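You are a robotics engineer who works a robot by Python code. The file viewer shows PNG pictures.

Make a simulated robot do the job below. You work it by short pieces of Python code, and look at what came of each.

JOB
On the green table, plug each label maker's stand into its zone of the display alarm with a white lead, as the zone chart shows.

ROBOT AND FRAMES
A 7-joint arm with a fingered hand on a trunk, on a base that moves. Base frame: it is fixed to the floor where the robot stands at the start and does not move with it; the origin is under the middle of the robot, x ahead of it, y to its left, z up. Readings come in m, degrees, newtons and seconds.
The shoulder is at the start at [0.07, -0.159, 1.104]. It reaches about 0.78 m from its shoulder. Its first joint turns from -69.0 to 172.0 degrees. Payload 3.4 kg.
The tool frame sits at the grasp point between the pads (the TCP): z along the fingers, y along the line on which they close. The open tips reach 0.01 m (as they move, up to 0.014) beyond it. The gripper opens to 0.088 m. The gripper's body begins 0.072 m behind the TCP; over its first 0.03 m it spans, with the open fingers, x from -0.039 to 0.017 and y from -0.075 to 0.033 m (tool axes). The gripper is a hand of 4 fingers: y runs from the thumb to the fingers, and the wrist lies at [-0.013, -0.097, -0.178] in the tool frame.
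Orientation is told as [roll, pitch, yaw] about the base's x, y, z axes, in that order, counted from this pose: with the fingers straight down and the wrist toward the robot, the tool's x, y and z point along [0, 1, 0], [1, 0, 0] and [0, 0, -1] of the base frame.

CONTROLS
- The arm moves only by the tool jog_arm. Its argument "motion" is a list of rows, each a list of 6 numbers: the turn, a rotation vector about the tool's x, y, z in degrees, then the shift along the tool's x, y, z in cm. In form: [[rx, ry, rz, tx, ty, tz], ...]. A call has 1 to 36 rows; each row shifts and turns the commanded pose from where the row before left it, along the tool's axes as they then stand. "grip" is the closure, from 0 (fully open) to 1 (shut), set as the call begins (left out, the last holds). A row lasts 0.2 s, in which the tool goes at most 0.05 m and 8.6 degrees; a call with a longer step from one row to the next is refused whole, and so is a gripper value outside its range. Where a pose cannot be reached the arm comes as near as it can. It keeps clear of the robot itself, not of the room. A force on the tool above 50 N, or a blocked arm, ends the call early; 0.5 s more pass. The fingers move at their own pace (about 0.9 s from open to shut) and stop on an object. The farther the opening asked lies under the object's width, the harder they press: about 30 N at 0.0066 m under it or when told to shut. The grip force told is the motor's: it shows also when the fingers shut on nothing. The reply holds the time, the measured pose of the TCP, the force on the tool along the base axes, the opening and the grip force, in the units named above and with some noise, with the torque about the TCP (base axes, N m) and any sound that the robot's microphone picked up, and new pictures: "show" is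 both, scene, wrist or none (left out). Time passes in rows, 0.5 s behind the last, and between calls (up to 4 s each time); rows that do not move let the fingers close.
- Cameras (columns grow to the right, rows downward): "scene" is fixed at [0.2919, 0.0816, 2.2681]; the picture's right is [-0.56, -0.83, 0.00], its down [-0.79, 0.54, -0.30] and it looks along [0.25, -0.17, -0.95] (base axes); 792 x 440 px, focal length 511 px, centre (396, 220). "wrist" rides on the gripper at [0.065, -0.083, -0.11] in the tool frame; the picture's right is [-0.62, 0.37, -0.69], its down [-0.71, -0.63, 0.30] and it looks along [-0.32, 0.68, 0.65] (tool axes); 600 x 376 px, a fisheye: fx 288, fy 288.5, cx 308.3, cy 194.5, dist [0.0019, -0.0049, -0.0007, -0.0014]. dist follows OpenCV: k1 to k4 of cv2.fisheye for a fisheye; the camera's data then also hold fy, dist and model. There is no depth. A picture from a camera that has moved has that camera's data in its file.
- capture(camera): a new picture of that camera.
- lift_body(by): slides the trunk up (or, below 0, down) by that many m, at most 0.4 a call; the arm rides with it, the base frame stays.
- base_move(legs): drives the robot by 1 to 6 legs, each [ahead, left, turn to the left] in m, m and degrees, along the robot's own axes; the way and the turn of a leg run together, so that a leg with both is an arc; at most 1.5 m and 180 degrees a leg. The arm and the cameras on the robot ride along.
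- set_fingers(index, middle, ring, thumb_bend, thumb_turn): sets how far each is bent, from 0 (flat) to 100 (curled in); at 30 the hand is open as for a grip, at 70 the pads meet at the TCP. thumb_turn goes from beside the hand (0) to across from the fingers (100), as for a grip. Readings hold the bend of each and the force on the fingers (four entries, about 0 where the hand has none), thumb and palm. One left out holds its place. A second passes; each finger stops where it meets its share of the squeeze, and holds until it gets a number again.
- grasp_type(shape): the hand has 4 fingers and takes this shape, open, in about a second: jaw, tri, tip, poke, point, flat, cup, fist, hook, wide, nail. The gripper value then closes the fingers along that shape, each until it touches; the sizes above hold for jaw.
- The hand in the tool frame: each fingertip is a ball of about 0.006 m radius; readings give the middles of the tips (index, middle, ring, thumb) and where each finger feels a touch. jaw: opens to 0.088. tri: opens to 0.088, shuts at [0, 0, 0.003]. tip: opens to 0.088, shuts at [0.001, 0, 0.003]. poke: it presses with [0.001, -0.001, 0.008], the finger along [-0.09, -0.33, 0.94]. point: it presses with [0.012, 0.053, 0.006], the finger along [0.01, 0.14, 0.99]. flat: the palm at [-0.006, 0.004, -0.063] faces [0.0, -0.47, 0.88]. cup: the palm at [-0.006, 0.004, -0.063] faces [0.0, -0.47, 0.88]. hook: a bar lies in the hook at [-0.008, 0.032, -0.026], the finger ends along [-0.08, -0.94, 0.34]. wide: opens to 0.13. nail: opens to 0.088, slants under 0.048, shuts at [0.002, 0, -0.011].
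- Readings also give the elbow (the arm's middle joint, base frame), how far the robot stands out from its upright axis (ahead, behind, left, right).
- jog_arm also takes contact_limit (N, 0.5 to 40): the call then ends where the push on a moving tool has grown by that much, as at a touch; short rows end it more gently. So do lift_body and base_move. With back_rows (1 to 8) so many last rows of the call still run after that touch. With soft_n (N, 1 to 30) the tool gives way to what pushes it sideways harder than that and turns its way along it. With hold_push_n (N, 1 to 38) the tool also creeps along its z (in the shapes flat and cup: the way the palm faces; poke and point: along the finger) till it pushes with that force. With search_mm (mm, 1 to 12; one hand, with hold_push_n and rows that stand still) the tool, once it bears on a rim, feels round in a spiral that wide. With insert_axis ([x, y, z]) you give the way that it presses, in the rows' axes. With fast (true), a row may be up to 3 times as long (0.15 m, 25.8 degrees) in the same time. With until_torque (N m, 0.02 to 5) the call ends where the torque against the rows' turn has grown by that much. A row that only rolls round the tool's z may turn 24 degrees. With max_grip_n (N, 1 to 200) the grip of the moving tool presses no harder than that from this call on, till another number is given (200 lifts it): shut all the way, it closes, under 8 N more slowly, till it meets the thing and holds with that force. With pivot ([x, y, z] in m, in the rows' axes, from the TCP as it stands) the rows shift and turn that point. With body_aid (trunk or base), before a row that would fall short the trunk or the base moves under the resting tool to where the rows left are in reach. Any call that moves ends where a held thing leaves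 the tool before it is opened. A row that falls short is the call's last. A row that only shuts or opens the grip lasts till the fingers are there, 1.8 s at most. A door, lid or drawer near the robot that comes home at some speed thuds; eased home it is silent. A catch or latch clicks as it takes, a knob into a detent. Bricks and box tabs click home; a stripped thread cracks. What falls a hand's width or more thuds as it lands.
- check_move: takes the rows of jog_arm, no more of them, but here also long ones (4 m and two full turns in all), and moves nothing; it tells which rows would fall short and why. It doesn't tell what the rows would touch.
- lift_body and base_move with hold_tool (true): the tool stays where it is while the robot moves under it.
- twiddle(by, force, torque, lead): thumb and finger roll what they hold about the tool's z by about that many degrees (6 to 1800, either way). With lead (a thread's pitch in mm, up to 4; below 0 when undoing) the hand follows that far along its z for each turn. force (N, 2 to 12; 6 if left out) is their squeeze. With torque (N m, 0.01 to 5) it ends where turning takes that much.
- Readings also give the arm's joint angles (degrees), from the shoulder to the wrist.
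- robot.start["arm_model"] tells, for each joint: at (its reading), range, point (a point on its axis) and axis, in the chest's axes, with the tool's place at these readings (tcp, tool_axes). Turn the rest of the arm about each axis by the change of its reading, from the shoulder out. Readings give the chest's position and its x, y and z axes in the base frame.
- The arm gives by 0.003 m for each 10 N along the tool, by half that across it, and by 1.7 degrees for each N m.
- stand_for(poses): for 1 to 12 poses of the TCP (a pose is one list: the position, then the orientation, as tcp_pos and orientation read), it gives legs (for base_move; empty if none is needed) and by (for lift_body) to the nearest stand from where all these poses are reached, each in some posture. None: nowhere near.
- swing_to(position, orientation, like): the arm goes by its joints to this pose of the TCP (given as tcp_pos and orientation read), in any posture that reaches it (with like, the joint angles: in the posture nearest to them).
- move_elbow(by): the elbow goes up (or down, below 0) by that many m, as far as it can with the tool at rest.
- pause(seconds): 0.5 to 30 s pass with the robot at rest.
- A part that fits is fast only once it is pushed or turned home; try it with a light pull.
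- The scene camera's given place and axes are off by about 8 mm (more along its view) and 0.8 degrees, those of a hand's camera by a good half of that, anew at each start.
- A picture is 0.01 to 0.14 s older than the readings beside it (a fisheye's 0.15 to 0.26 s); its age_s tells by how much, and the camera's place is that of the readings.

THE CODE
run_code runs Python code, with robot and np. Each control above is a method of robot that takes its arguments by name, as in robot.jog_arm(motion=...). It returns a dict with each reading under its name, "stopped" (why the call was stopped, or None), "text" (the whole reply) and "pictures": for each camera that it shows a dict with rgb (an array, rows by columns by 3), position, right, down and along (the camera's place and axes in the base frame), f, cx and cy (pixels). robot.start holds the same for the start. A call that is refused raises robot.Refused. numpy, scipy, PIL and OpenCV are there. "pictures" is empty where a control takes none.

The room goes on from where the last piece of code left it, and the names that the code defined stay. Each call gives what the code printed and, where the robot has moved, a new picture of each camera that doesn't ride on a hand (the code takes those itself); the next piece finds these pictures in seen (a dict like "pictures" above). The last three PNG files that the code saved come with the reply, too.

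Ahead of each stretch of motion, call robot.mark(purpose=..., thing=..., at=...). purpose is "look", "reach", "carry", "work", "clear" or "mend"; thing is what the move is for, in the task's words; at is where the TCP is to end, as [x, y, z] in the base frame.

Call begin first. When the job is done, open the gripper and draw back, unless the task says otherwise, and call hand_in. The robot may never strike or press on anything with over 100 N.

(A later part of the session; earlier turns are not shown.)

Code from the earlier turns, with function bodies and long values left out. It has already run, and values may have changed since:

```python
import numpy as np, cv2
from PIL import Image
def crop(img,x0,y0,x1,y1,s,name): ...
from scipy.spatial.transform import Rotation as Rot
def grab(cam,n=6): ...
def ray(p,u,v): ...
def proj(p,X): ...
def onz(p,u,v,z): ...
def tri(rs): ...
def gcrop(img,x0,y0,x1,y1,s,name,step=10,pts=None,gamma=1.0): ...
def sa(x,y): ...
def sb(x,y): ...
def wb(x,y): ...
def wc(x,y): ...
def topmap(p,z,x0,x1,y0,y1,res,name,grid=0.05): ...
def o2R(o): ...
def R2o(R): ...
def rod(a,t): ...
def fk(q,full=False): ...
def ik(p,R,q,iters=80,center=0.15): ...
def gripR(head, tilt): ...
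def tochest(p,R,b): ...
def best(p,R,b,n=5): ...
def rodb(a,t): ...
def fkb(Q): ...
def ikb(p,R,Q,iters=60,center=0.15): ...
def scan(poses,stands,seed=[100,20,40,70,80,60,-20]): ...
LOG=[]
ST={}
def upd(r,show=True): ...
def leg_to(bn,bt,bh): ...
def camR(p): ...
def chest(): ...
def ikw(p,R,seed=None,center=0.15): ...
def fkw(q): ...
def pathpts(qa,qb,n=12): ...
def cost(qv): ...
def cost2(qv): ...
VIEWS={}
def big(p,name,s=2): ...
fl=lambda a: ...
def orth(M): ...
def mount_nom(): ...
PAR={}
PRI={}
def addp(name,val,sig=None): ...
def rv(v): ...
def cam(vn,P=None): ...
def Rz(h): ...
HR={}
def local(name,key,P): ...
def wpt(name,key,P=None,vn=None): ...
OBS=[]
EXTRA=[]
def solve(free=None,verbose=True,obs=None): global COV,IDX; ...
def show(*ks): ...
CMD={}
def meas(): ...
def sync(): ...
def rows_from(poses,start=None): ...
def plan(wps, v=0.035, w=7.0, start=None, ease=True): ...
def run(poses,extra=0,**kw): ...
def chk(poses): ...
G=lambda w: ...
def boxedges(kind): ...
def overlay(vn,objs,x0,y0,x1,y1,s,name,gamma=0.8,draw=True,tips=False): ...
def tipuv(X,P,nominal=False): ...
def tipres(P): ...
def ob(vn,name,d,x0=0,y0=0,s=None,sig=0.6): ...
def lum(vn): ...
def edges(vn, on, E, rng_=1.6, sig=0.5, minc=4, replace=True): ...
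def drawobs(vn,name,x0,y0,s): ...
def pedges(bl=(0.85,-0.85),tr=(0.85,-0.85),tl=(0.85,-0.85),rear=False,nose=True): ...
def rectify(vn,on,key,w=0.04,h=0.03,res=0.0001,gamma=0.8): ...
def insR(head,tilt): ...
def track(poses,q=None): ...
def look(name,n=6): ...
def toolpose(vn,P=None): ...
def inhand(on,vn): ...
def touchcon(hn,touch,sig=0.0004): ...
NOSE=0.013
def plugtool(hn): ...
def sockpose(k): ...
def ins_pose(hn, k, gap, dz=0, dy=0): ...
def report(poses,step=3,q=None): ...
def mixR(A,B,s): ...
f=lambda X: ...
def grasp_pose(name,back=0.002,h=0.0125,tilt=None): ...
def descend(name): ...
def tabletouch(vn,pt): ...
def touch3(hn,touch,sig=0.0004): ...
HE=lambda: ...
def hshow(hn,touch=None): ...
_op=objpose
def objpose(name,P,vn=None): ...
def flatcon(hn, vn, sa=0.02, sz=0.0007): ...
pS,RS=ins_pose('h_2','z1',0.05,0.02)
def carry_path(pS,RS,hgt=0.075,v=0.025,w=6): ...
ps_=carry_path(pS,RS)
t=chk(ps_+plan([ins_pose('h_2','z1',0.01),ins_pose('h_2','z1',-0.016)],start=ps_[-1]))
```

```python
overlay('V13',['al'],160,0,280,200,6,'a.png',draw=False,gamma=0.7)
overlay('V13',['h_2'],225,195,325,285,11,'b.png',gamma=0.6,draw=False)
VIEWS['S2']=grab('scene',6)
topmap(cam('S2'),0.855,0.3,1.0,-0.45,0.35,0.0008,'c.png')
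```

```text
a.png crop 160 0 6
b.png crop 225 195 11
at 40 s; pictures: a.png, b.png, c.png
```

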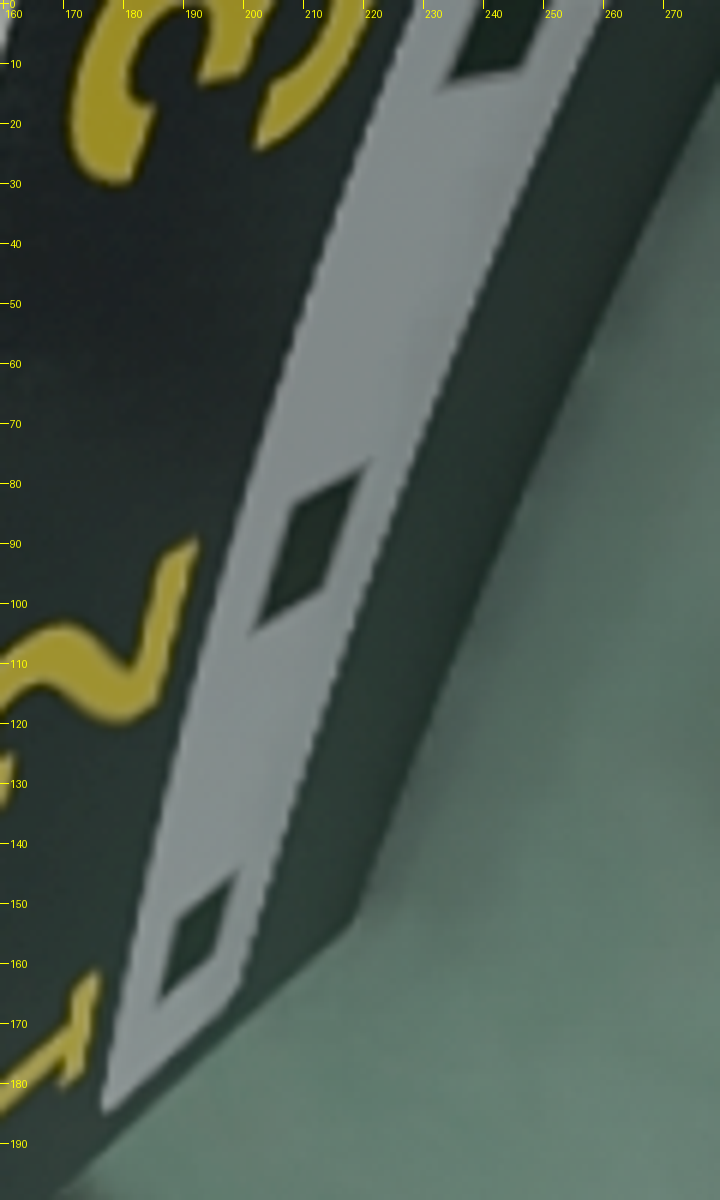

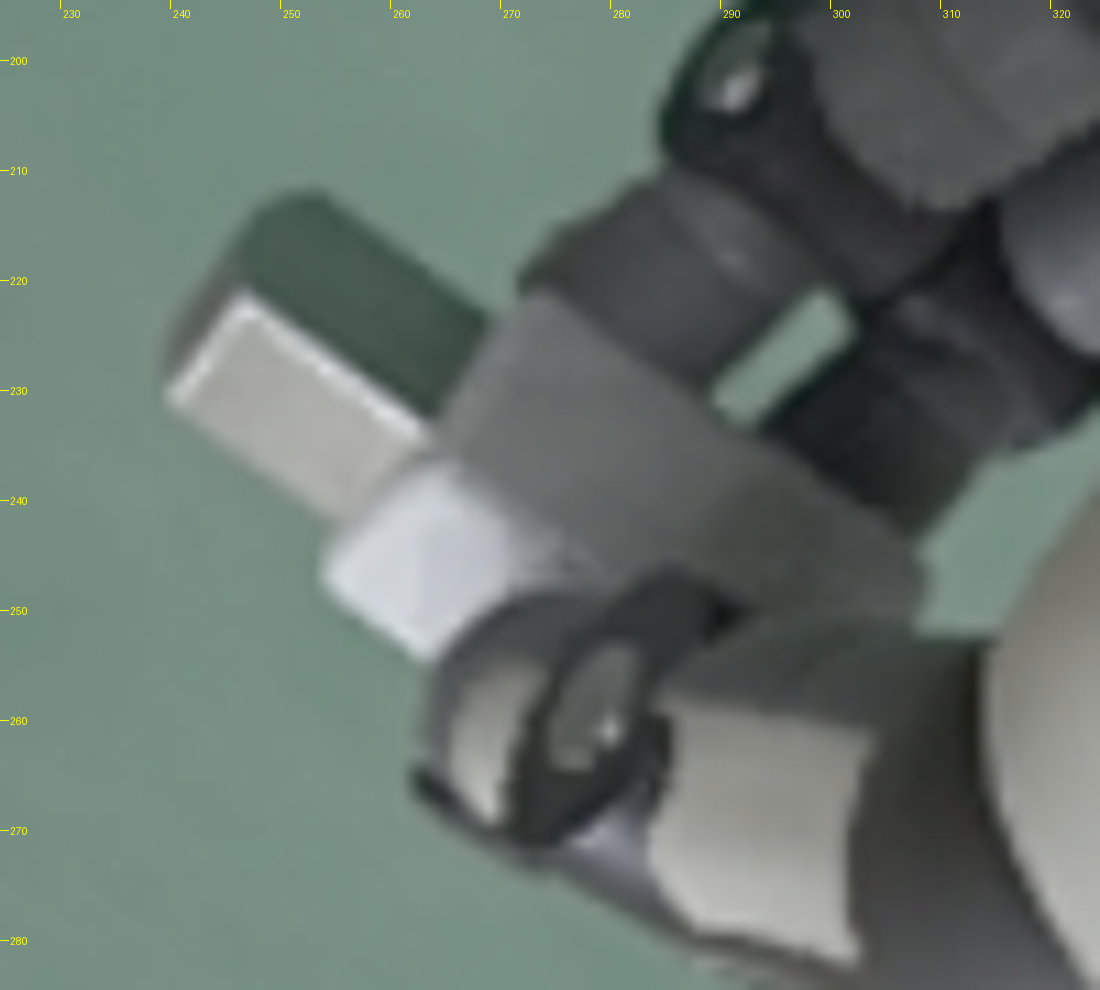

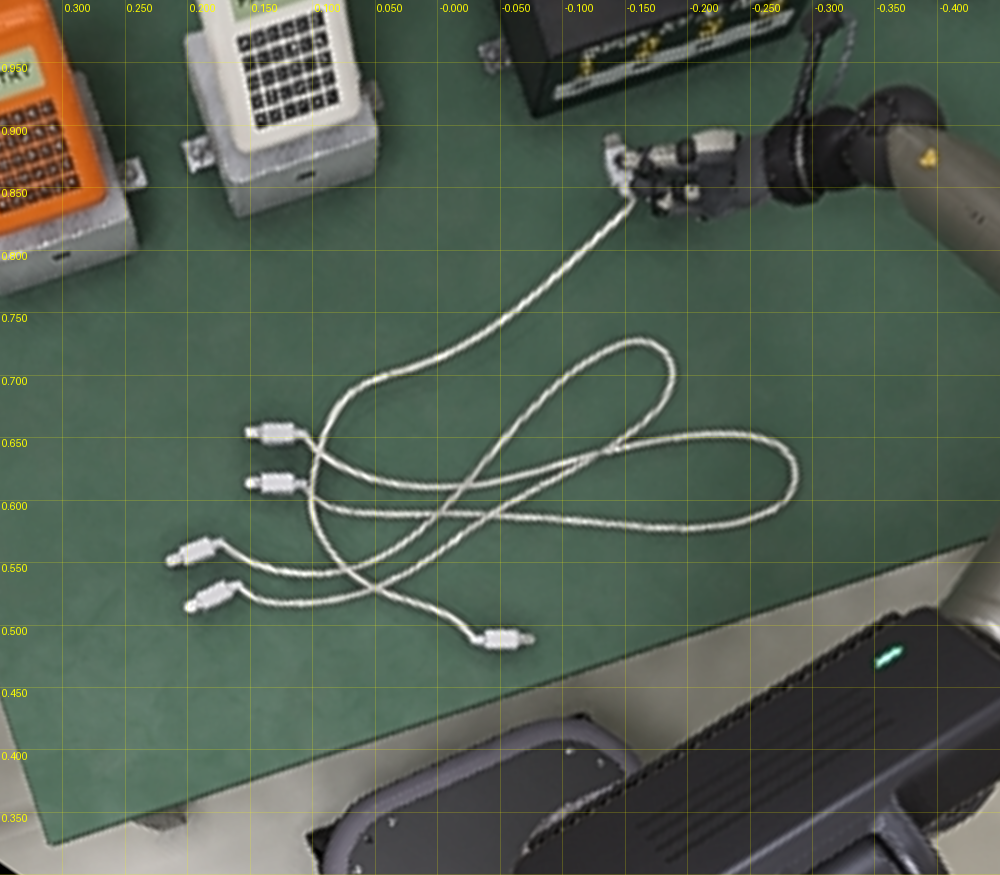

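```python
addp('hole',[0.014,0.0095,0.19,0.022],[.003,.003,.02,.005])
_loc=local
def local(name,key,P):
    if not isinstance(key,str) and name[0] not in 'ABCh' and key[0] in 'hp':
        d=P['alarm' if name=='al' else 'stand'];w,h,sw,sh=P['hole']
        if key[0]=='h': return np.array([0,((2.5-key[1])*d[4] if name=='al' else 0)+key[2]*w/2,d[3]+key[3]*h/2])
        return np.array([0,key[2]*sw/2,d[3]+key[3]*sh/2])
    return _loc(name,key,P)
import inspect
def solve(free=None,verbose=True,obs=None):
    obs=OBS if obs is None else obs
    names=[k for k in PAR if k!='lift'] if free is None else free
    grp={}
    for o in obs: grp.setdefault((o['v'],o['o']),[]).append(o)
    def dep(vn,on): return {'scene' if vn[0]=='S' else 'mount','v_'+vn,on,'zt'}|({'plug'} if on[0] in 'ABCh' else {'alarm','hole'} if on=='al' else {'stand','hole'})
    def gres(P,vn,on,os_):
        cm=cam(vn,P);p,R=objpose(on,P,vn)
        uv=np.atleast_2d(proj(cm,p+np.array([local(on,o['k'],P) for o in os_])@R.T))
        out=[]
        for o,u in zip(os_,uv):
            e=(u-o['uv'])/o['sig'];out+= [e@o['n']] if 'n' in o else list(e)
        return np.array(out)
    idx={};n=0
    for k in names: idx[k]=n;n+=len(PAR[k])
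    for it in range(5):
        A=np.zeros((n,n));b=np.zeros(n);tot={}
        for k in names:
            i=idx[k];m,s=PRI[k];sl=slice(i,i+len(m));A[sl,sl]+=np.diag(1/s**2);b[sl]-=(PAR[k]-m)/s**2
        jobs=[(g,(lambda P,g=g,os_=os_:gres(P,g[0],g[1],os_)),dep(*g)) for g,os_ in grp.items()]+[(e[0],e[1],set(e[2])) for e in EXTRA]
        for g,f,dp in jobs:
            ks=[k for k in dp if k in idx]
            if not ks: continue
            r0=f(PAR);J=[];ii=[];tot[g]=r0
            for k in ks:
                for j in range(len(PAR[k])):
                    P=dict(PAR);P[k]=PAR[k].copy();P[k][j]+=1e-6;J.append((f(P)-r0)/1e-6);ii.append(idx[k]+j)
            J=np.array(J).T;w=1/np.sqrt(1+(r0/2)**2) if it>1 else np.ones(len(r0))
            A[np.ix_(ii,ii)]+=J.T@(J*w[:,None]);b[ii]-=J.T@(w*r0)
        dx=np.linalg.solve(A,b)
        for k in names: PAR[k]=PAR[k]+dx[idx[k]:idx[k]+len(PAR[k])]
    global COV,IDX;COV=np.linalg.inv(A);IDX=idx
    if verbose:
        it_=list(tot.items());print(' '.join('%s:%.1f'%('/'.join(g) if isinstance(g,tuple) else g,np.sqrt(np.mean(r**2))) for g,r in it_ if len(it_)<12 or np.sqrt(np.mean(r**2))>0.85))
def hc(j,TL,TR,BR,BL): return {('h',j,a,b):x for (a,b),x in zip(((1,1),(-1,1),(-1,-1),(1,-1)),(TL,TR,BR,BL)) if x is not None}
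def hedges(js):
    return [e for j in js for e in((('h',j,.7,1),('h',j,-.7,1),0),(('h',j,.7,-1),('h',j,-.7,-1),0),(('h',j,1,.6),('h',j,1,-.6),0),(('h',j,-1,.6),('h',j,-1,-.6),0))]
ob('V13','al',{**hc(1,(158,1005),(180,918),(240,868),(215,960)),**hc(2,(252,632),(292,505),(370,460),(325,590)),**hc(3,(440,90),None,None,(523,70)),('p',0,1,1):(100,1120),('p',0,1,-1):(238,992),'FLB':(352,928)},160,0,6,1.0)
ob('V13','white',dict(s=(349,871)),100,100,5,0.5);ob('V13','white',dict(FRB=(468,655),FRT=(283,872),FLT=(283,1000)),100,100,5,1.2)
solve(verbose=False)
HE=lambda:[(('b',.8,-1,1),('b',-.8,-1,1),0),(('b',1,-.8,1),('b',1,-.1,1),0),(('b',1,1,.3),('b',1,1,-.8),0),(('b',.85,1,-1),('b',.55,1,-1),0),(('b',-1,-.7,1),('b',-1,-.3,1),0),(('n',.15,-1,1),('n',.85,-1,1),0),(('n',.15,1,1),('n',.85,1,1),'ridge'),(('n',.15,1,-1),('n',.85,1,-1),0)]
PAR['h_3']=PAR['h_2'].copy();HR['h_3']=HR['h_2'];PRI['h_3']=(PAR['h_2'].copy(),np.array([.0006]*3+[.02]*3));touch3('h_3',ST['touch'])
for it in range(2):
    edges('V13','al',hedges([1,2])+[(('h',3,1,.6),('h',3,1,-.6),0),(('p',0,.9,1),('p',0,-.15,1),0),(('p',0,.9,-1),('p',0,-.15,-1),0),(('p',0,1,.7),('p',0,1,-.7),0)],sig=0.4)
    edges('V13','h_3',HE())
    solve(verbose=it==1)
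show('mount','zt','plug','hole','alarm','al','v_V13');hshow('h_3')
def rel(hn,k,vn):
    p,R=objpose(hn,PAR,vn);s,Rs=sockpose(k);tip=p+R[:,0]*(PAR['plug'][0]/2+NOSE)
    print('tip in socket frame mm',(1000*Rs.T@(tip-s)).round(2),'rot',np.degrees(Rot.from_matrix(Rs.T@R@rod([1,0,0],-np.pi/2)).as_rotvec()).round(1))
rel('h_3','z1','V13')
overlay('V13',['h_3'],225,195,325,285,11,'b.png',gamma=0.6);drawobs('V13','b.png',225,195,11)
Image.fromarray(np.hstack([rectify('V13','al','z1'),rectify('V13','al','z2')])).save('a.png')
```

```text
V2/B2:1.1 V2/B1:1.0 V2/A1:0.9 V13/h_3:1.0 tips:0.9 ttV5:1.6 th_2:1.0 fh_2:0.9
mount [-0.0016 -0.0008 -0.0077 -0.0005 -0.0038 -0.0004] +- [0.0005 0.0005 0.0005 0.0016 0.0016 0.0018] 
zt [0.8506] +- [0.0003] 
plug [0.0257 0.0132 0.0146 0.0106 0.0074 0.0122] +- [0.0001 0.0001 0.0001 0.003  0.0001 0.0002] 
hole [0.0134 0.0096 0.1942 0.0243] +- [0.0003 0.0003 0.0013 0.0002] 
alarm [0.2159 0.1078 0.1149 0.042  0.0505] +- [0.0009 0.0011 0.0013 0.0006 0.0002] 
al [ 0.9409 -0.1783  0.3214] +- [0.0006 0.0006 0.0025] deg 18.4
v_V13 [-0.     -0.0001 -0.0014 -0.003   0.0011 -0.0011] +- [0.0005 0.0004 0.0004 0.0017 0.0019 0.0017] 
h_3 pos [0.0001 0.0002 0.0036] rot (roll,pitch,yaw) [ 0.2 -0.2 -0.8] contacts in plug [array([ 6.7, -6.6,  3.1]), array([-5. , -6.6, -1.1]), array([-0.9,  7.2,  1.5])]
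tip in socket frame mm [-50.4   -3.12  16.79] rot [-1.4 -1.   0.3]
b.png crop 225 195 11
at 40 s; pictures: b.png, a.png
```

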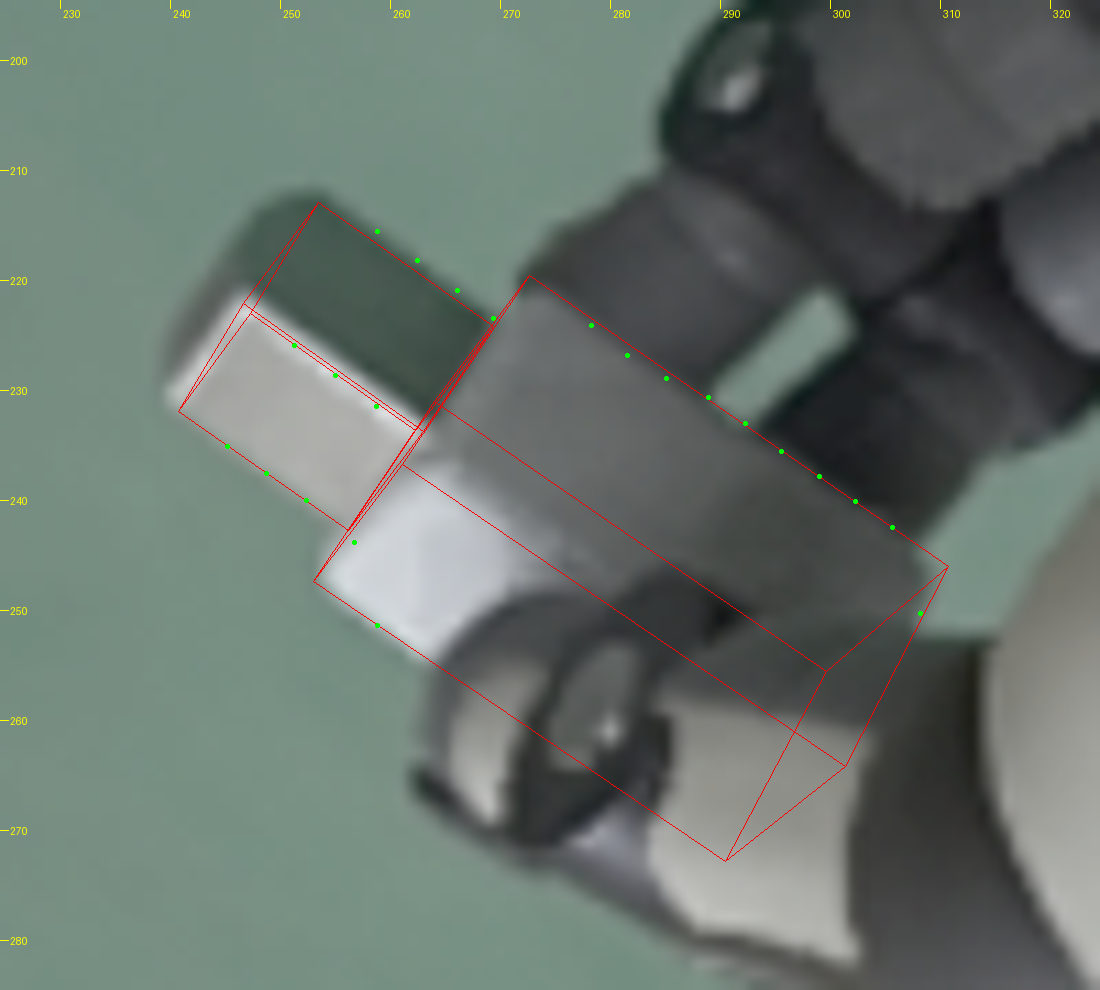

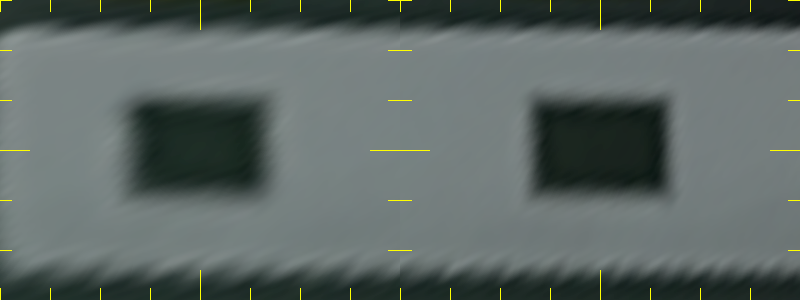

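```python
PRI['alarm'][0][4]=0.05;PRI['alarm'][1][4]=0.00015
PRI['v_V13']=(np.zeros(6),np.array([.0012]*3+[.003]*3))
solve();show('mount','zt','plug','hole','alarm','al','v_V13');hshow('h_3');rel('h_3','z1','V13')
def aim(hn,k,vn,gap,dz=0,dy=0):
    # commanded pose that moves the tool, relative to the view's pose, to the wanted place
    pt,Rt=ins_pose(hn,k,gap,dz,dy);pv,Rv_=toolpose(vn);v=VIEWS[vn]
    return v['cmd']+(pt-pv),Rt@Rv_.T@v['cmdR']
_look=look
def look(name,n=6):
    p=_look(name,n);p['cmdR']=CMD['R'].copy();return p
VIEWS['V13']['cmdR']=CMD['R'].copy()
ps_=plan([aim('h_3','z1','V13',0.032,0.004),aim('h_3','z1','V13',0.015)],v=0.006,ease=False);chk(ps_)
r=run(ps_,extra=2,contact_limit=3);print(r['finger forces'],r['fingertips'])
big(look('V14'),'a.png');PRI['v_V14']=(PAR['v_V13'].copy(),np.array([.001]*3+[.003]*3));PAR['v_V14']=PAR['v_V13'].copy()
overlay('V14',['h_3','al'],195,20,330,275,5,'b.png',gamma=0.6)
```

```text
V2/B2:1.1 V2/B1:1.0 V2/A1:0.9 V13/h_3:1.0 tips:0.9 ttV5:1.0 th_2:0.9 fh_2:1.0
mount [-0.0012 -0.0007 -0.0077  0.0018 -0.0046  0.0009] +- [0.0005 0.0005 0.0005 0.0017 0.0017 0.0019] 
zt [0.8502] +- [0.0003] 
plug [0.0258 0.0132 0.0147 0.0106 0.0074 0.0122] +- [0.0001 0.0001 0.0001 0.003  0.0001 0.0002] 
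hole [0.0134 0.0095 0.1923 0.024 ] +- [0.0002 0.0003 0.001  0.0002] 
alarm [0.2153 0.1074 0.1147 0.0413 0.0501] +- [0.0009 0.0011 0.0013 0.0006 0.0001] 
al [ 0.9403 -0.1794  0.32  ] +- [0.0009 0.0007 0.0027] deg 18.3
v_V13 [-0.0002 -0.0002 -0.0039 -0.0034  0.0015 -0.0019] +- [0.0008 0.0008 0.0007 0.0024 0.0028 0.0023] 
h_3 pos [0.0001 0.0001 0.0038] rot (roll,pitch,yaw) [ 0.2 -0.2 -0.8] contacts in plug [array([ 6.5, -6.7,  3.3]), array([-5.1, -6.7, -0.9]), array([-1.1,  7.1,  1.7])]
tip in socket frame mm [-49.66  -1.53  15.47] rot [-1.4 -1.   0.4]
7 every row is in reach
fingertips at the last pose, as now bent (base frame): [[0.886, -0.122, 0.885], [0.872, -0.122, 0.884], [0.856, -0.179, 0.899], [0.878, -0.123, 0.905]]
t 41.9 stop None p [0.878, -0.1256, 0.8955] o [107.1, 89.2, 15.6] F [-0.9, -0.5, -0.8] T [-0.02, 0.0, 0.0] w 0.009 gf 14.0 q [69.0, 56.6, 84.6, 58.2, 154.1, 53.3, -97.6]
    ['mean force: [0.53, 0.16, -0.03]', 'touch: [[0.0081, 0.0063, 0.0026], [-0.0071, 0.0074, 0.0032], -, [0.0011, -0.0071, 0.0019]]', "joints allow a turn about the tool's z of: [20.0, -60.0]"]
   err mm [ 0.5 -1.3  0.3] deg [-0.35 -0.02 -0.08]
[6.5, 7.4, 0.1, 0.0, 13.7, 0.1] [[0.008, 0.0108, 0.0027], [-0.0062, 0.0096, 0.0022], [-0.0207, -0.0045, -0.0552], [0.001, -0.0113, 0.0027]]
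b.png crop 195 20 5
at 42 s; pictures: scene, a.png, b.png
```

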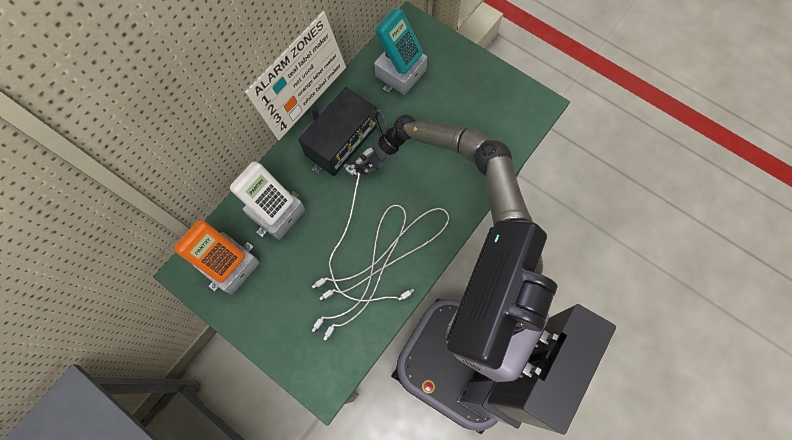

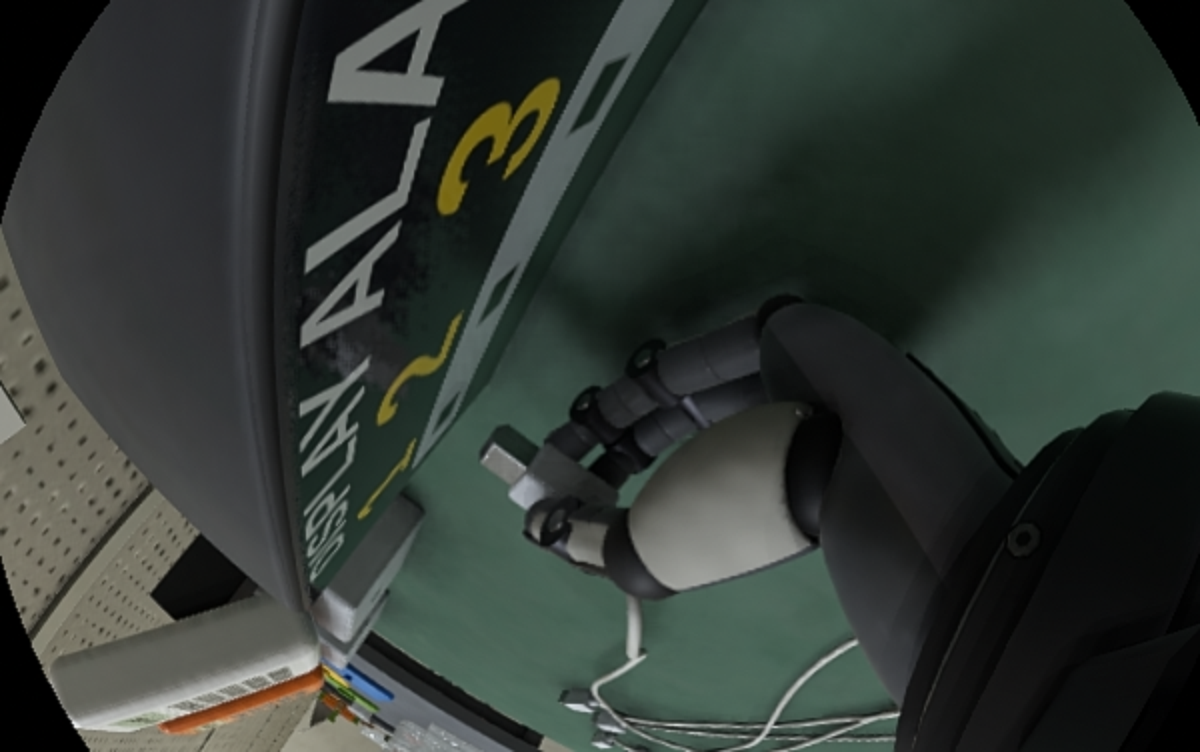

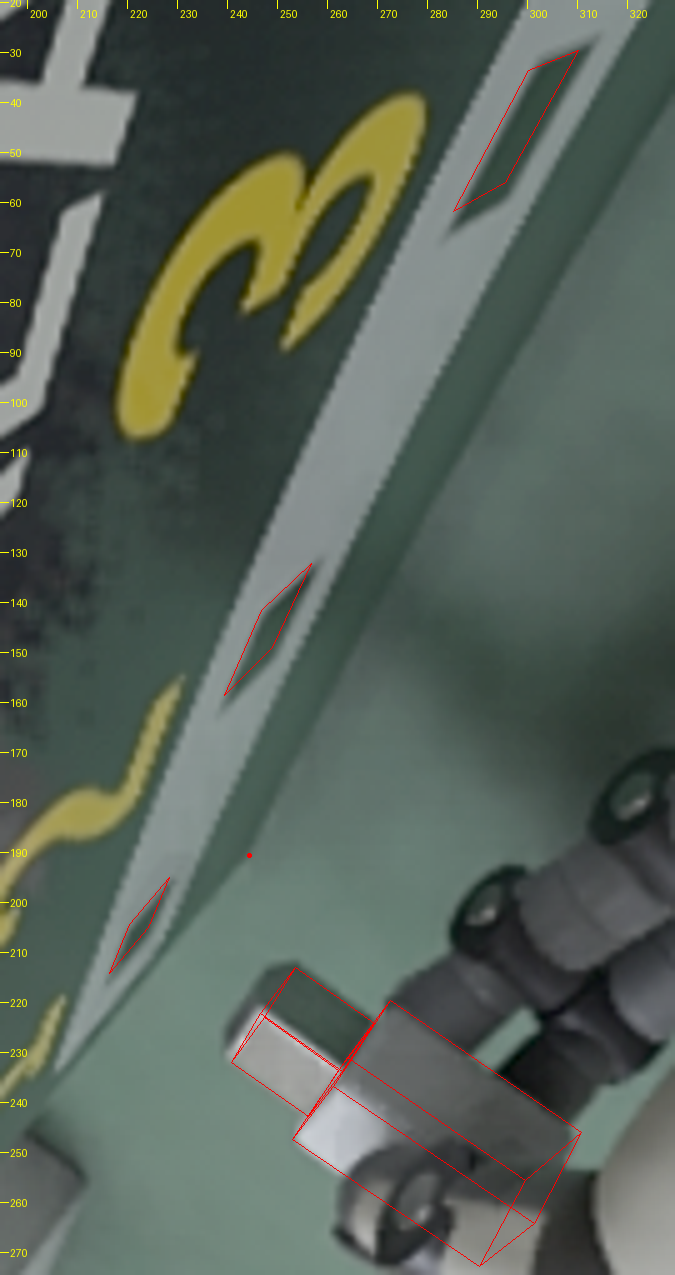

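```python
OBS[:]=[o for o in OBS if not(o['v']=='V13' and (o['o']=='white' or o['k']=='FLB'))]
for v in('V13','V14'): PRI['v_'+v]=(np.zeros(6),np.array([.003]*3+[.004]*3))
ob('V14','al',{**hc(1,(109,973),(131,924),(172,876),(147,935)),**hc(2,(219,714),(261,614),(320,555),(274,660)),**hc(3,(447,236),(529,77),(596,40),(510,200)),('p',0,1,1):(52,1078)},195,20,5,1.5)
solve(['v_V14'],verbose=False)
for it in range(2):
    edges('V14','al',hedges([1,2,3])+[(('p',0,.9,1),('p',0,-.38,1),0),(('p',0,.9,-1),('p',0,-.38,-1),0)],sig=0.4,rng_=1.2)
    edges('V14','h_3',HE())
    solve(verbose=it==1)
show('mount','zt','plug','hole','alarm','al','v_V13','v_V14');hshow('h_3')
rel('h_3','z1','V13');rel('h_3','z1','V14')
s,Rs=sockpose('z1')
print('cmd step',1000*Rs.T@(VIEWS['V14']['cmd']-VIEWS['V13']['cmd']),'read step',1000*Rs.T@(VIEWS['V14']['tp2']-VIEWS['V13']['tp2']),'seen step',1000*Rs.T@(toolpose('V14')[0]-toolpose('V13')[0]))
overlay('V14',['h_3','al'],195,20,330,275,5,'b.png',gamma=0.6);drawobs('V14','b.png',195,20,5)
Image.fromarray(np.vstack([np.hstack([rectify(v,'al',z) for z in('z1','z2','z3')]) for v in('V13','V14')])).save('a.png')
for l in LOG[-12:]: print(l['chest position'],l['trunk travel left (down, up)'],l['robot x, y, heading'])
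```

```text
V2/B2:1.1 V2/B1:1.0 V2/A1:0.9 V5/C2:0.9 V13/h_3:1.0 V14/h_3:1.0 tips:0.9 ttV11:0.9 th_2:0.9 fh_2:1.0
mount [-0.001  -0.0006 -0.0079  0.0032 -0.0051  0.0014] +- [0.0005 0.0005 0.0005 0.0018 0.0018 0.0019] 
zt [0.85] +- [0.0003] 
plug [0.0258 0.0132 0.0147 0.0107 0.0074 0.0123] +- [0.0001 0.0001 0.0001 0.003  0.0001 0.0002] 
hole [0.0133 0.0094 0.1921 0.0239] +- [0.0002 0.0002 0.0011 0.0002] 
alarm [0.2153 0.1071 0.1146 0.041  0.0501] +- [0.001  0.0012 0.0013 0.0008 0.0001] 
al [ 0.94   -0.1799  0.3189] +- [0.0011 0.0008 0.0029] deg 18.3
v_V13 [-0.0005 -0.0004 -0.0048 -0.0019  0.0013 -0.0021] +- [0.001  0.001  0.0009 0.0033 0.0036 0.0027] 
v_V14 [-0.0001 -0.0004 -0.0053  0.0005 -0.0006 -0.0004] +- [0.001  0.001  0.0009 0.0032 0.0028 0.0026] 
h_3 pos [0.0002 0.0001 0.004 ] rot (roll,pitch,yaw) [-0.1 -0.2 -1. ] contacts in plug [array([ 7.1, -6.1,  4. ]), array([-7. , -7.4, -1.8]), array([0. , 7.2, 2.3])]
tip in socket frame mm [-49.47  -1.14  15.01] rot [-1.6 -0.8  0.4]
tip in socket frame mm [-14.22  -0.03  -0.61] rot [-0.2  0.2  0. ]
cmd step [ 34.6352   1.7419 -15.0926] read step [ 34.9085   1.4275 -14.7739] seen step [ 35.2249   1.2832 -15.2608]
b.png crop 195 20 5
[0.2408, -0.1443, 1.1836] [-0.807, 0.033] [0.2432, -0.1467, 24.2]
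[0.2408, -0.1443, 1.1836] [-0.807, 0.033] [0.2432, -0.1467, 24.2]
[0.2408, -0.1443, 1.1836] [-0.807, 0.033] [0.2432, -0.1467, 24.2]
[0.2408, -0.1441, 1.1831] [-0.807, 0.033] [0.2432, -0.1467, 24.2]
[0.2407, -0.1441, 1.1831] [-0.807, 0.033] [0.2432, -0.1467, 24.2]
[0.2413, -0.143, 1.1834] [-0.807, 0.033] [0.2432, -0.1467, 24.2]
[0.2409, -0.145, 1.1836] [-0.807, 0.033] [0.2432, -0.1467, 24.2]
[0.241, -0.1455, 1.1836] [-0.807, 0.033] [0.2432, -0.1467, 24.2]
[0.2409, -0.1454, 1.1836] [-0.807, 0.033] [0.2432, -0.1467, 24.2]
[0.2409, -0.1454, 1.1836] [-0.807, 0.033] [0.2432, -0.1467, 24.2]
[0.2414, -0.1465, 1.1863] [-0.807, 0.033] [0.2432, -0.1467, 24.2]
[0.242, -0.1463, 1.1835] [-0.807, 0.033] [0.2432, -0.1467, 24.2]
at 42 s; pictures: b.png, a.png
```

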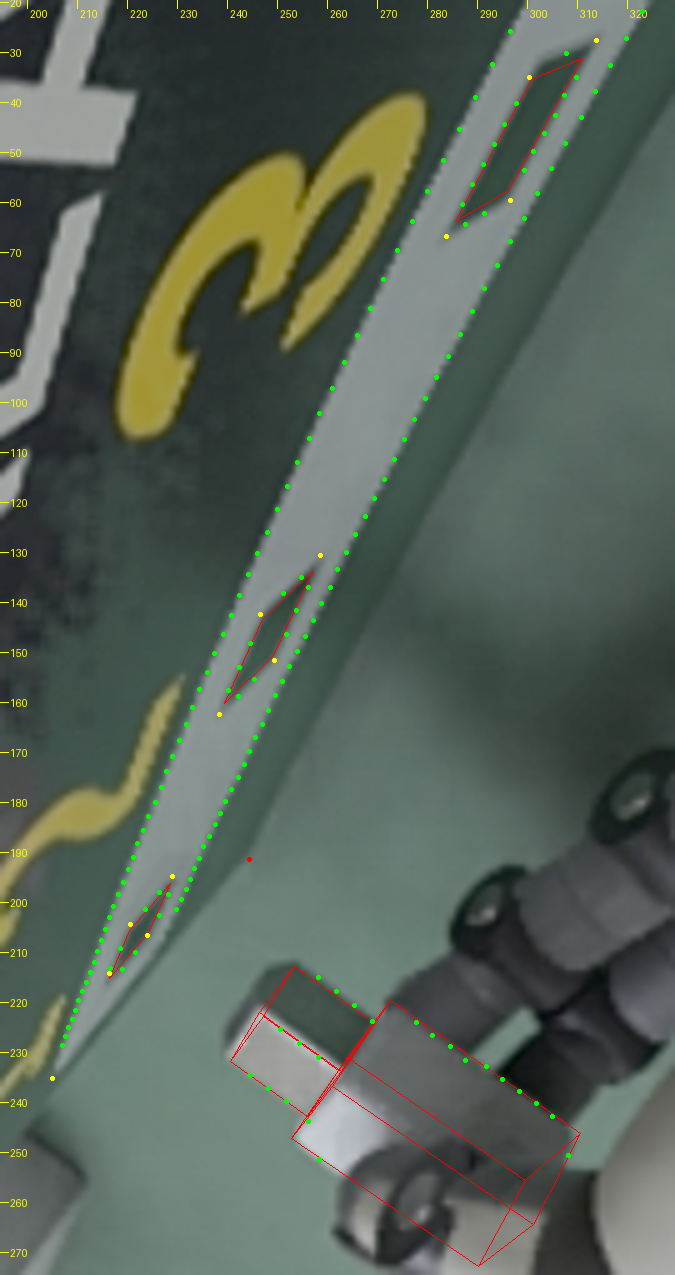

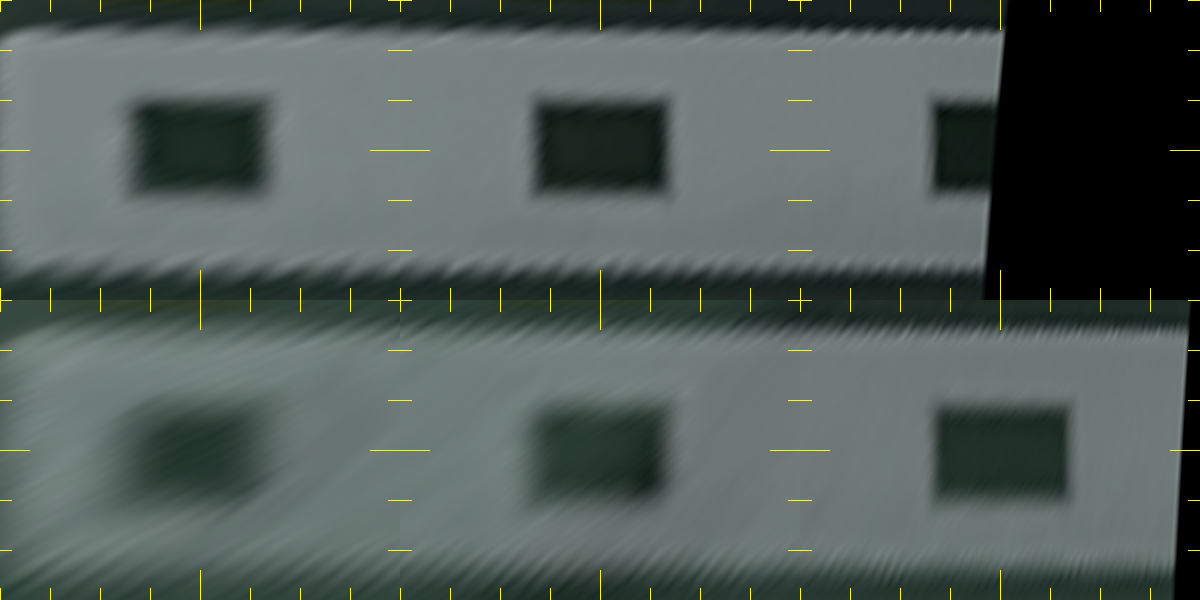

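```python
def sockF(k):
    s,Rs=sockpose(k);return (Rs.T@np.array(ST['contact_force'])).round(1),(Rs.T@np.array(ST['torque'])).round(2)
def where(hn,k,vn):
    # nose tip in the socket frame, by the readings since view vn
    v=VIEWS[vn];pv,Rv_=toolpose(vn);p,R=meas();p=pv+(p-v['tp2']);R=R@v['tR2'].T@Rv_
    a,Ra=plugtool(hn);s,Rs=sockpose(k);tip=p+R@(a+Ra[:,0]*(PAR['plug'][0]/2+NOSE));return (1000*Rs.T@(tip-s)).round(1)
robot.mark(purpose='work',thing='press the plug into zone 1',at=fl(aim('h_3','z1','V14',-0.013)[0]))
gaps=[0.011,0.008,0.005,0.003]+list(np.arange(0.002,-0.0101,-0.001))
ps_=[aim('h_3','z1','V14',g) for g in gaps]
r=run(ps_,contact_limit=4);print(r['finger forces'],sockF('z1'),where('h_3','z1','V14'))
big(look('V15'),'a.png');overlay('V15',['h_3'],225,185,335,285,10,'b.png',gamma=0.6)
```

```text
t 45.2 stop stopped in row 13: the force on the tool changed by as much as was asked; the commanded pose now lies on the row's line, as far along as the tool got p [0.8938, -0.1195, 0.8951] o [125.1, 88.8, 33.6] F [0.3, 0.1, -0.7] T [-0.01, -0.01, 0.01] w 0.009 gf 19.9 q [62.3, 51.8, 98.5, 50.2, 145.0, 58.3, -95.6]
    ['touch: [[0.0073, 0.0072, 0.0022], [-0.0091, 0.0056, 0.0026], -, [-0.0009, -0.0073, 0.003]]', "joints allow a turn about the tool's z of: [10.0, -60.0]", "stopped in row 13: the force on the tool changed by as much as was asked; the commanded pose now lies on the row's line, as far along as the tool got"]
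[9.5, 8.7, 0.1, 0.0, 18.2, 0.0] (array([ 0.3,  0. , -0.7]), array([-0.01, -0.01,  0.01])) [ 2.2  0.  -1.1]
b.png crop 225 185 10
at 45 s; pictures: scene, a.png, b.png
```

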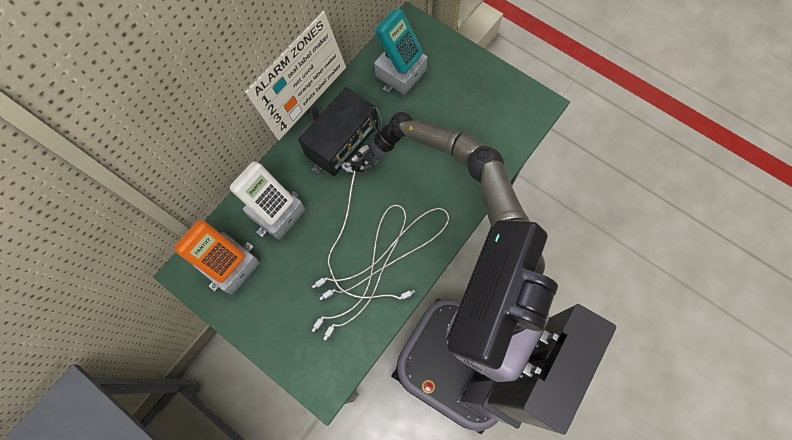

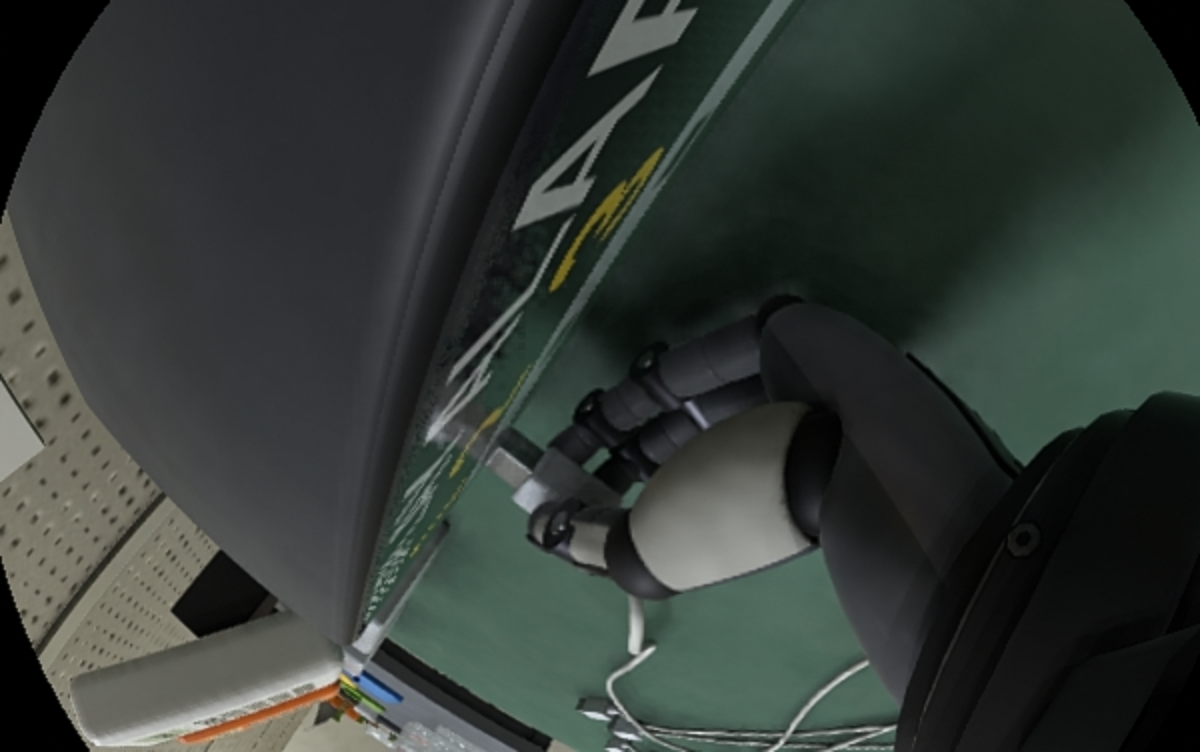

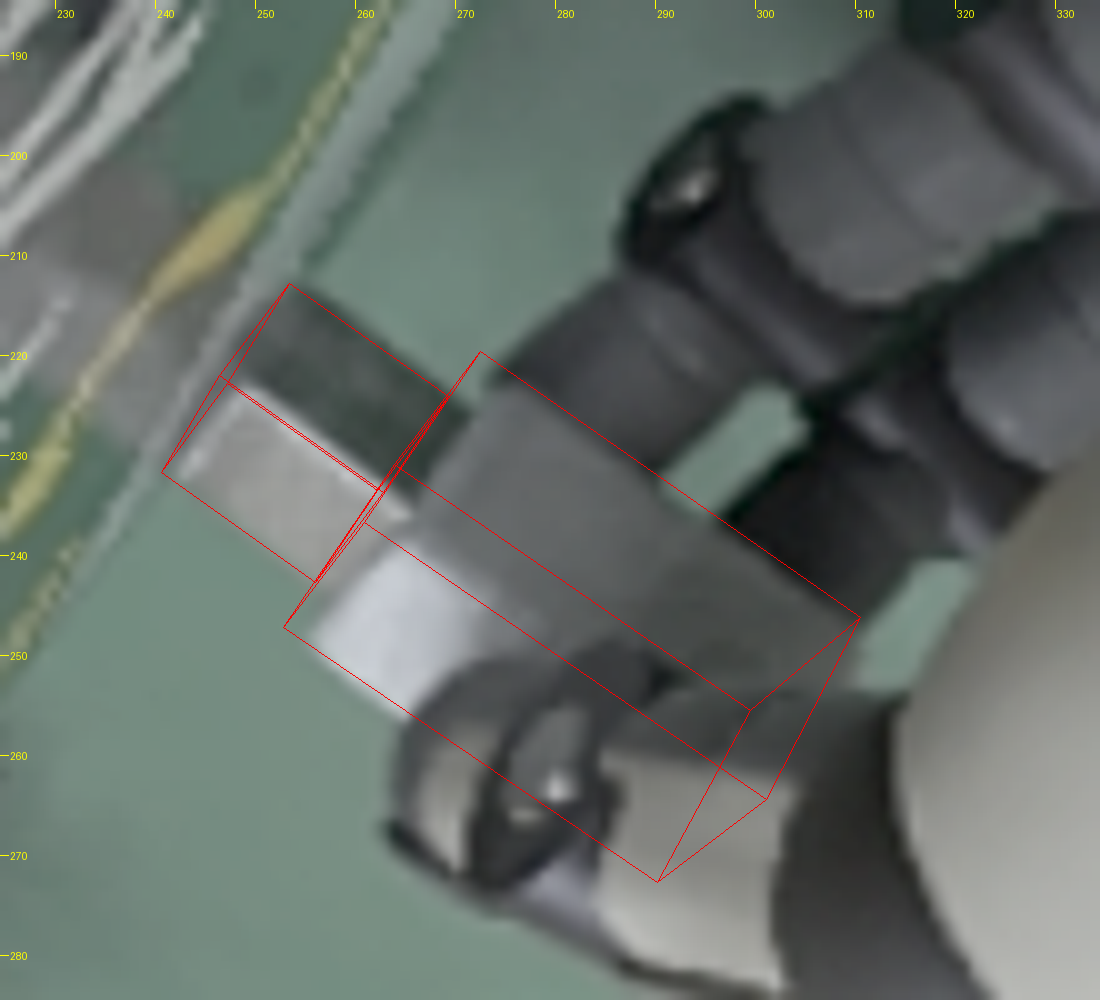

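```python
VIEWS['S3']=grab('scene',24)
def srect(vn,z,cc,w=0.09,res=0.00015,gamma=0.7):
    s,Rs=sockpose('z1');a=np.arange(w/2,-w/2,-res);X,Y=np.meshgrid(a,a,indexing='ij')
    P=np.array([cc[0],cc[1],z])+X.ravel()[:,None]*Rs[:,0]+Y.ravel()[:,None]*Rs[:,1]
    uv=proj(cam(vn),P).reshape(*X.shape,2).astype(np.float32);im=cv2.remap(VIEWS[vn]['rgb'],uv[...,0],uv[...,1],cv2.INTER_CUBIC);im=(255*(im/255.)**gamma).astype(np.uint8)
    for m in range(-40,41,5):
        i=int(round((w/2-m/1000)/res));L=600 if m==0 else 10
        im[:L:4 if m==0 else 1,i]=(255,0,0);im[i,:10]=(255,0,0);im[-10:,i]=(255,0,0)
    return im
s,Rs=sockpose('z1')
Image.fromarray(np.hstack([srect('S0',s[2],s),srect('S3',s[2],s)])).save('a.png')
```

```text
at 45 s; pictures: a.png
```

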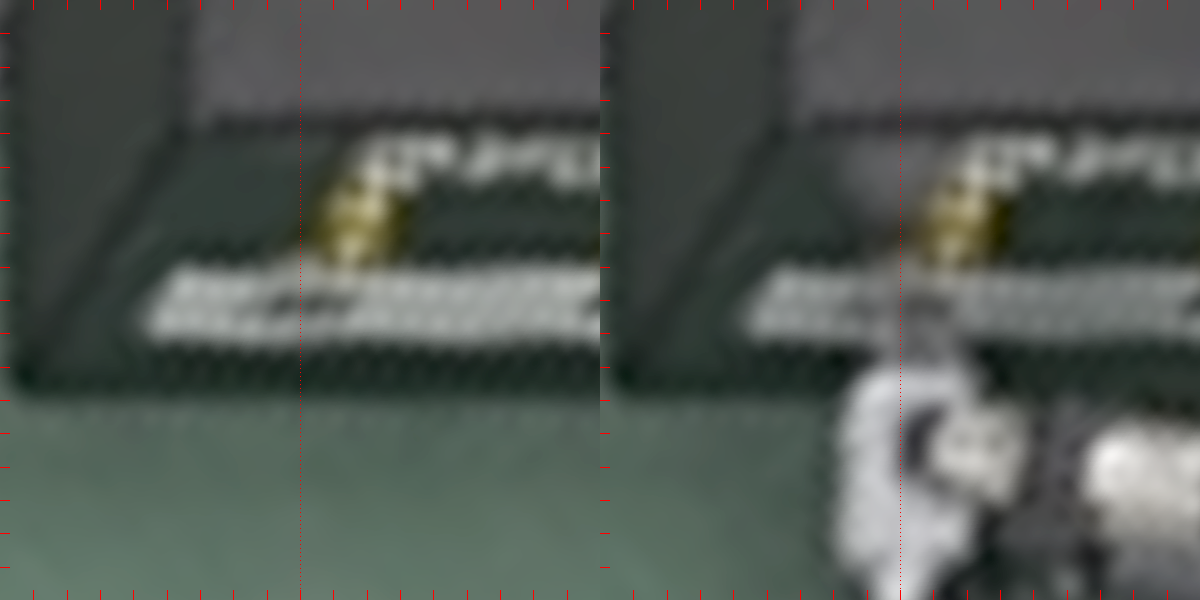

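```python
a,Ra=plugtool('h_3');axis=CMD['R'].T@sockpose('z1')[1][:,0];print(axis,Ra[:,0])
r=upd(robot.jog_arm(motion=[[0.]*6]*6,hold_push_n=12,search_mm=3,insert_axis=fl(axis)));sync()
print(r['finger forces'],r['fingertips'],sockF('z1'),where('h_3','z1','V14'))
big(look('V16'),'a.png');overlay('V16',['h_3'],225,185,335,285,10,'b.png',gamma=0.6)
```

```text
[0.9409 0.0202 0.3381] [0.9407 0.0179 0.3388]
t 50.2 stop stopped in row 6: it sank and bears again, or is held from two sides; the commanded pose is now the measured one p [0.9029, -0.1186, 0.894] o [-128.4, 89.4, 143.4] F [-8.2, -3.1, 0.8] T [0.02, 0.04, 0.06] w 0.008 gf 19.7 q [64.5, 43.2, 98.5, 33.8, 144.7, 68.7, -99.6]
    ['mean force: [-4.89, -0.95, -0.89]', 'touch: [[0.0081, 0.0055, 0.0028], [-0.0049, 0.0068, 0.003], -, [-0.0007, -0.0066, 0.0016]]', "joints allow a turn about the tool's z of: [0.0, -60.0]", 'the tool went since the first touch: [0.0055, 0.0006, -0.0016]', 'stopped in row 6: it sank and bears again, or is held from two sides; the commanded pose is now the measured one']
[8.8, 10.6, 0.0, 0.0, 21.0, 0.0] [[0.0082, 0.0107, 0.0032], [-0.0049, 0.0093, 0.0035], [-0.0212, -0.0019, -0.0548], [-0.0018, -0.0115, 0.0016]] (array([-8.8, -0.4,  0.8]), array([0.03, 0.03, 0.06])) [10.9 -0.4 -2.9]
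b.png crop 225 185 10
at 50 s; pictures: scene, a.png, b.png
```

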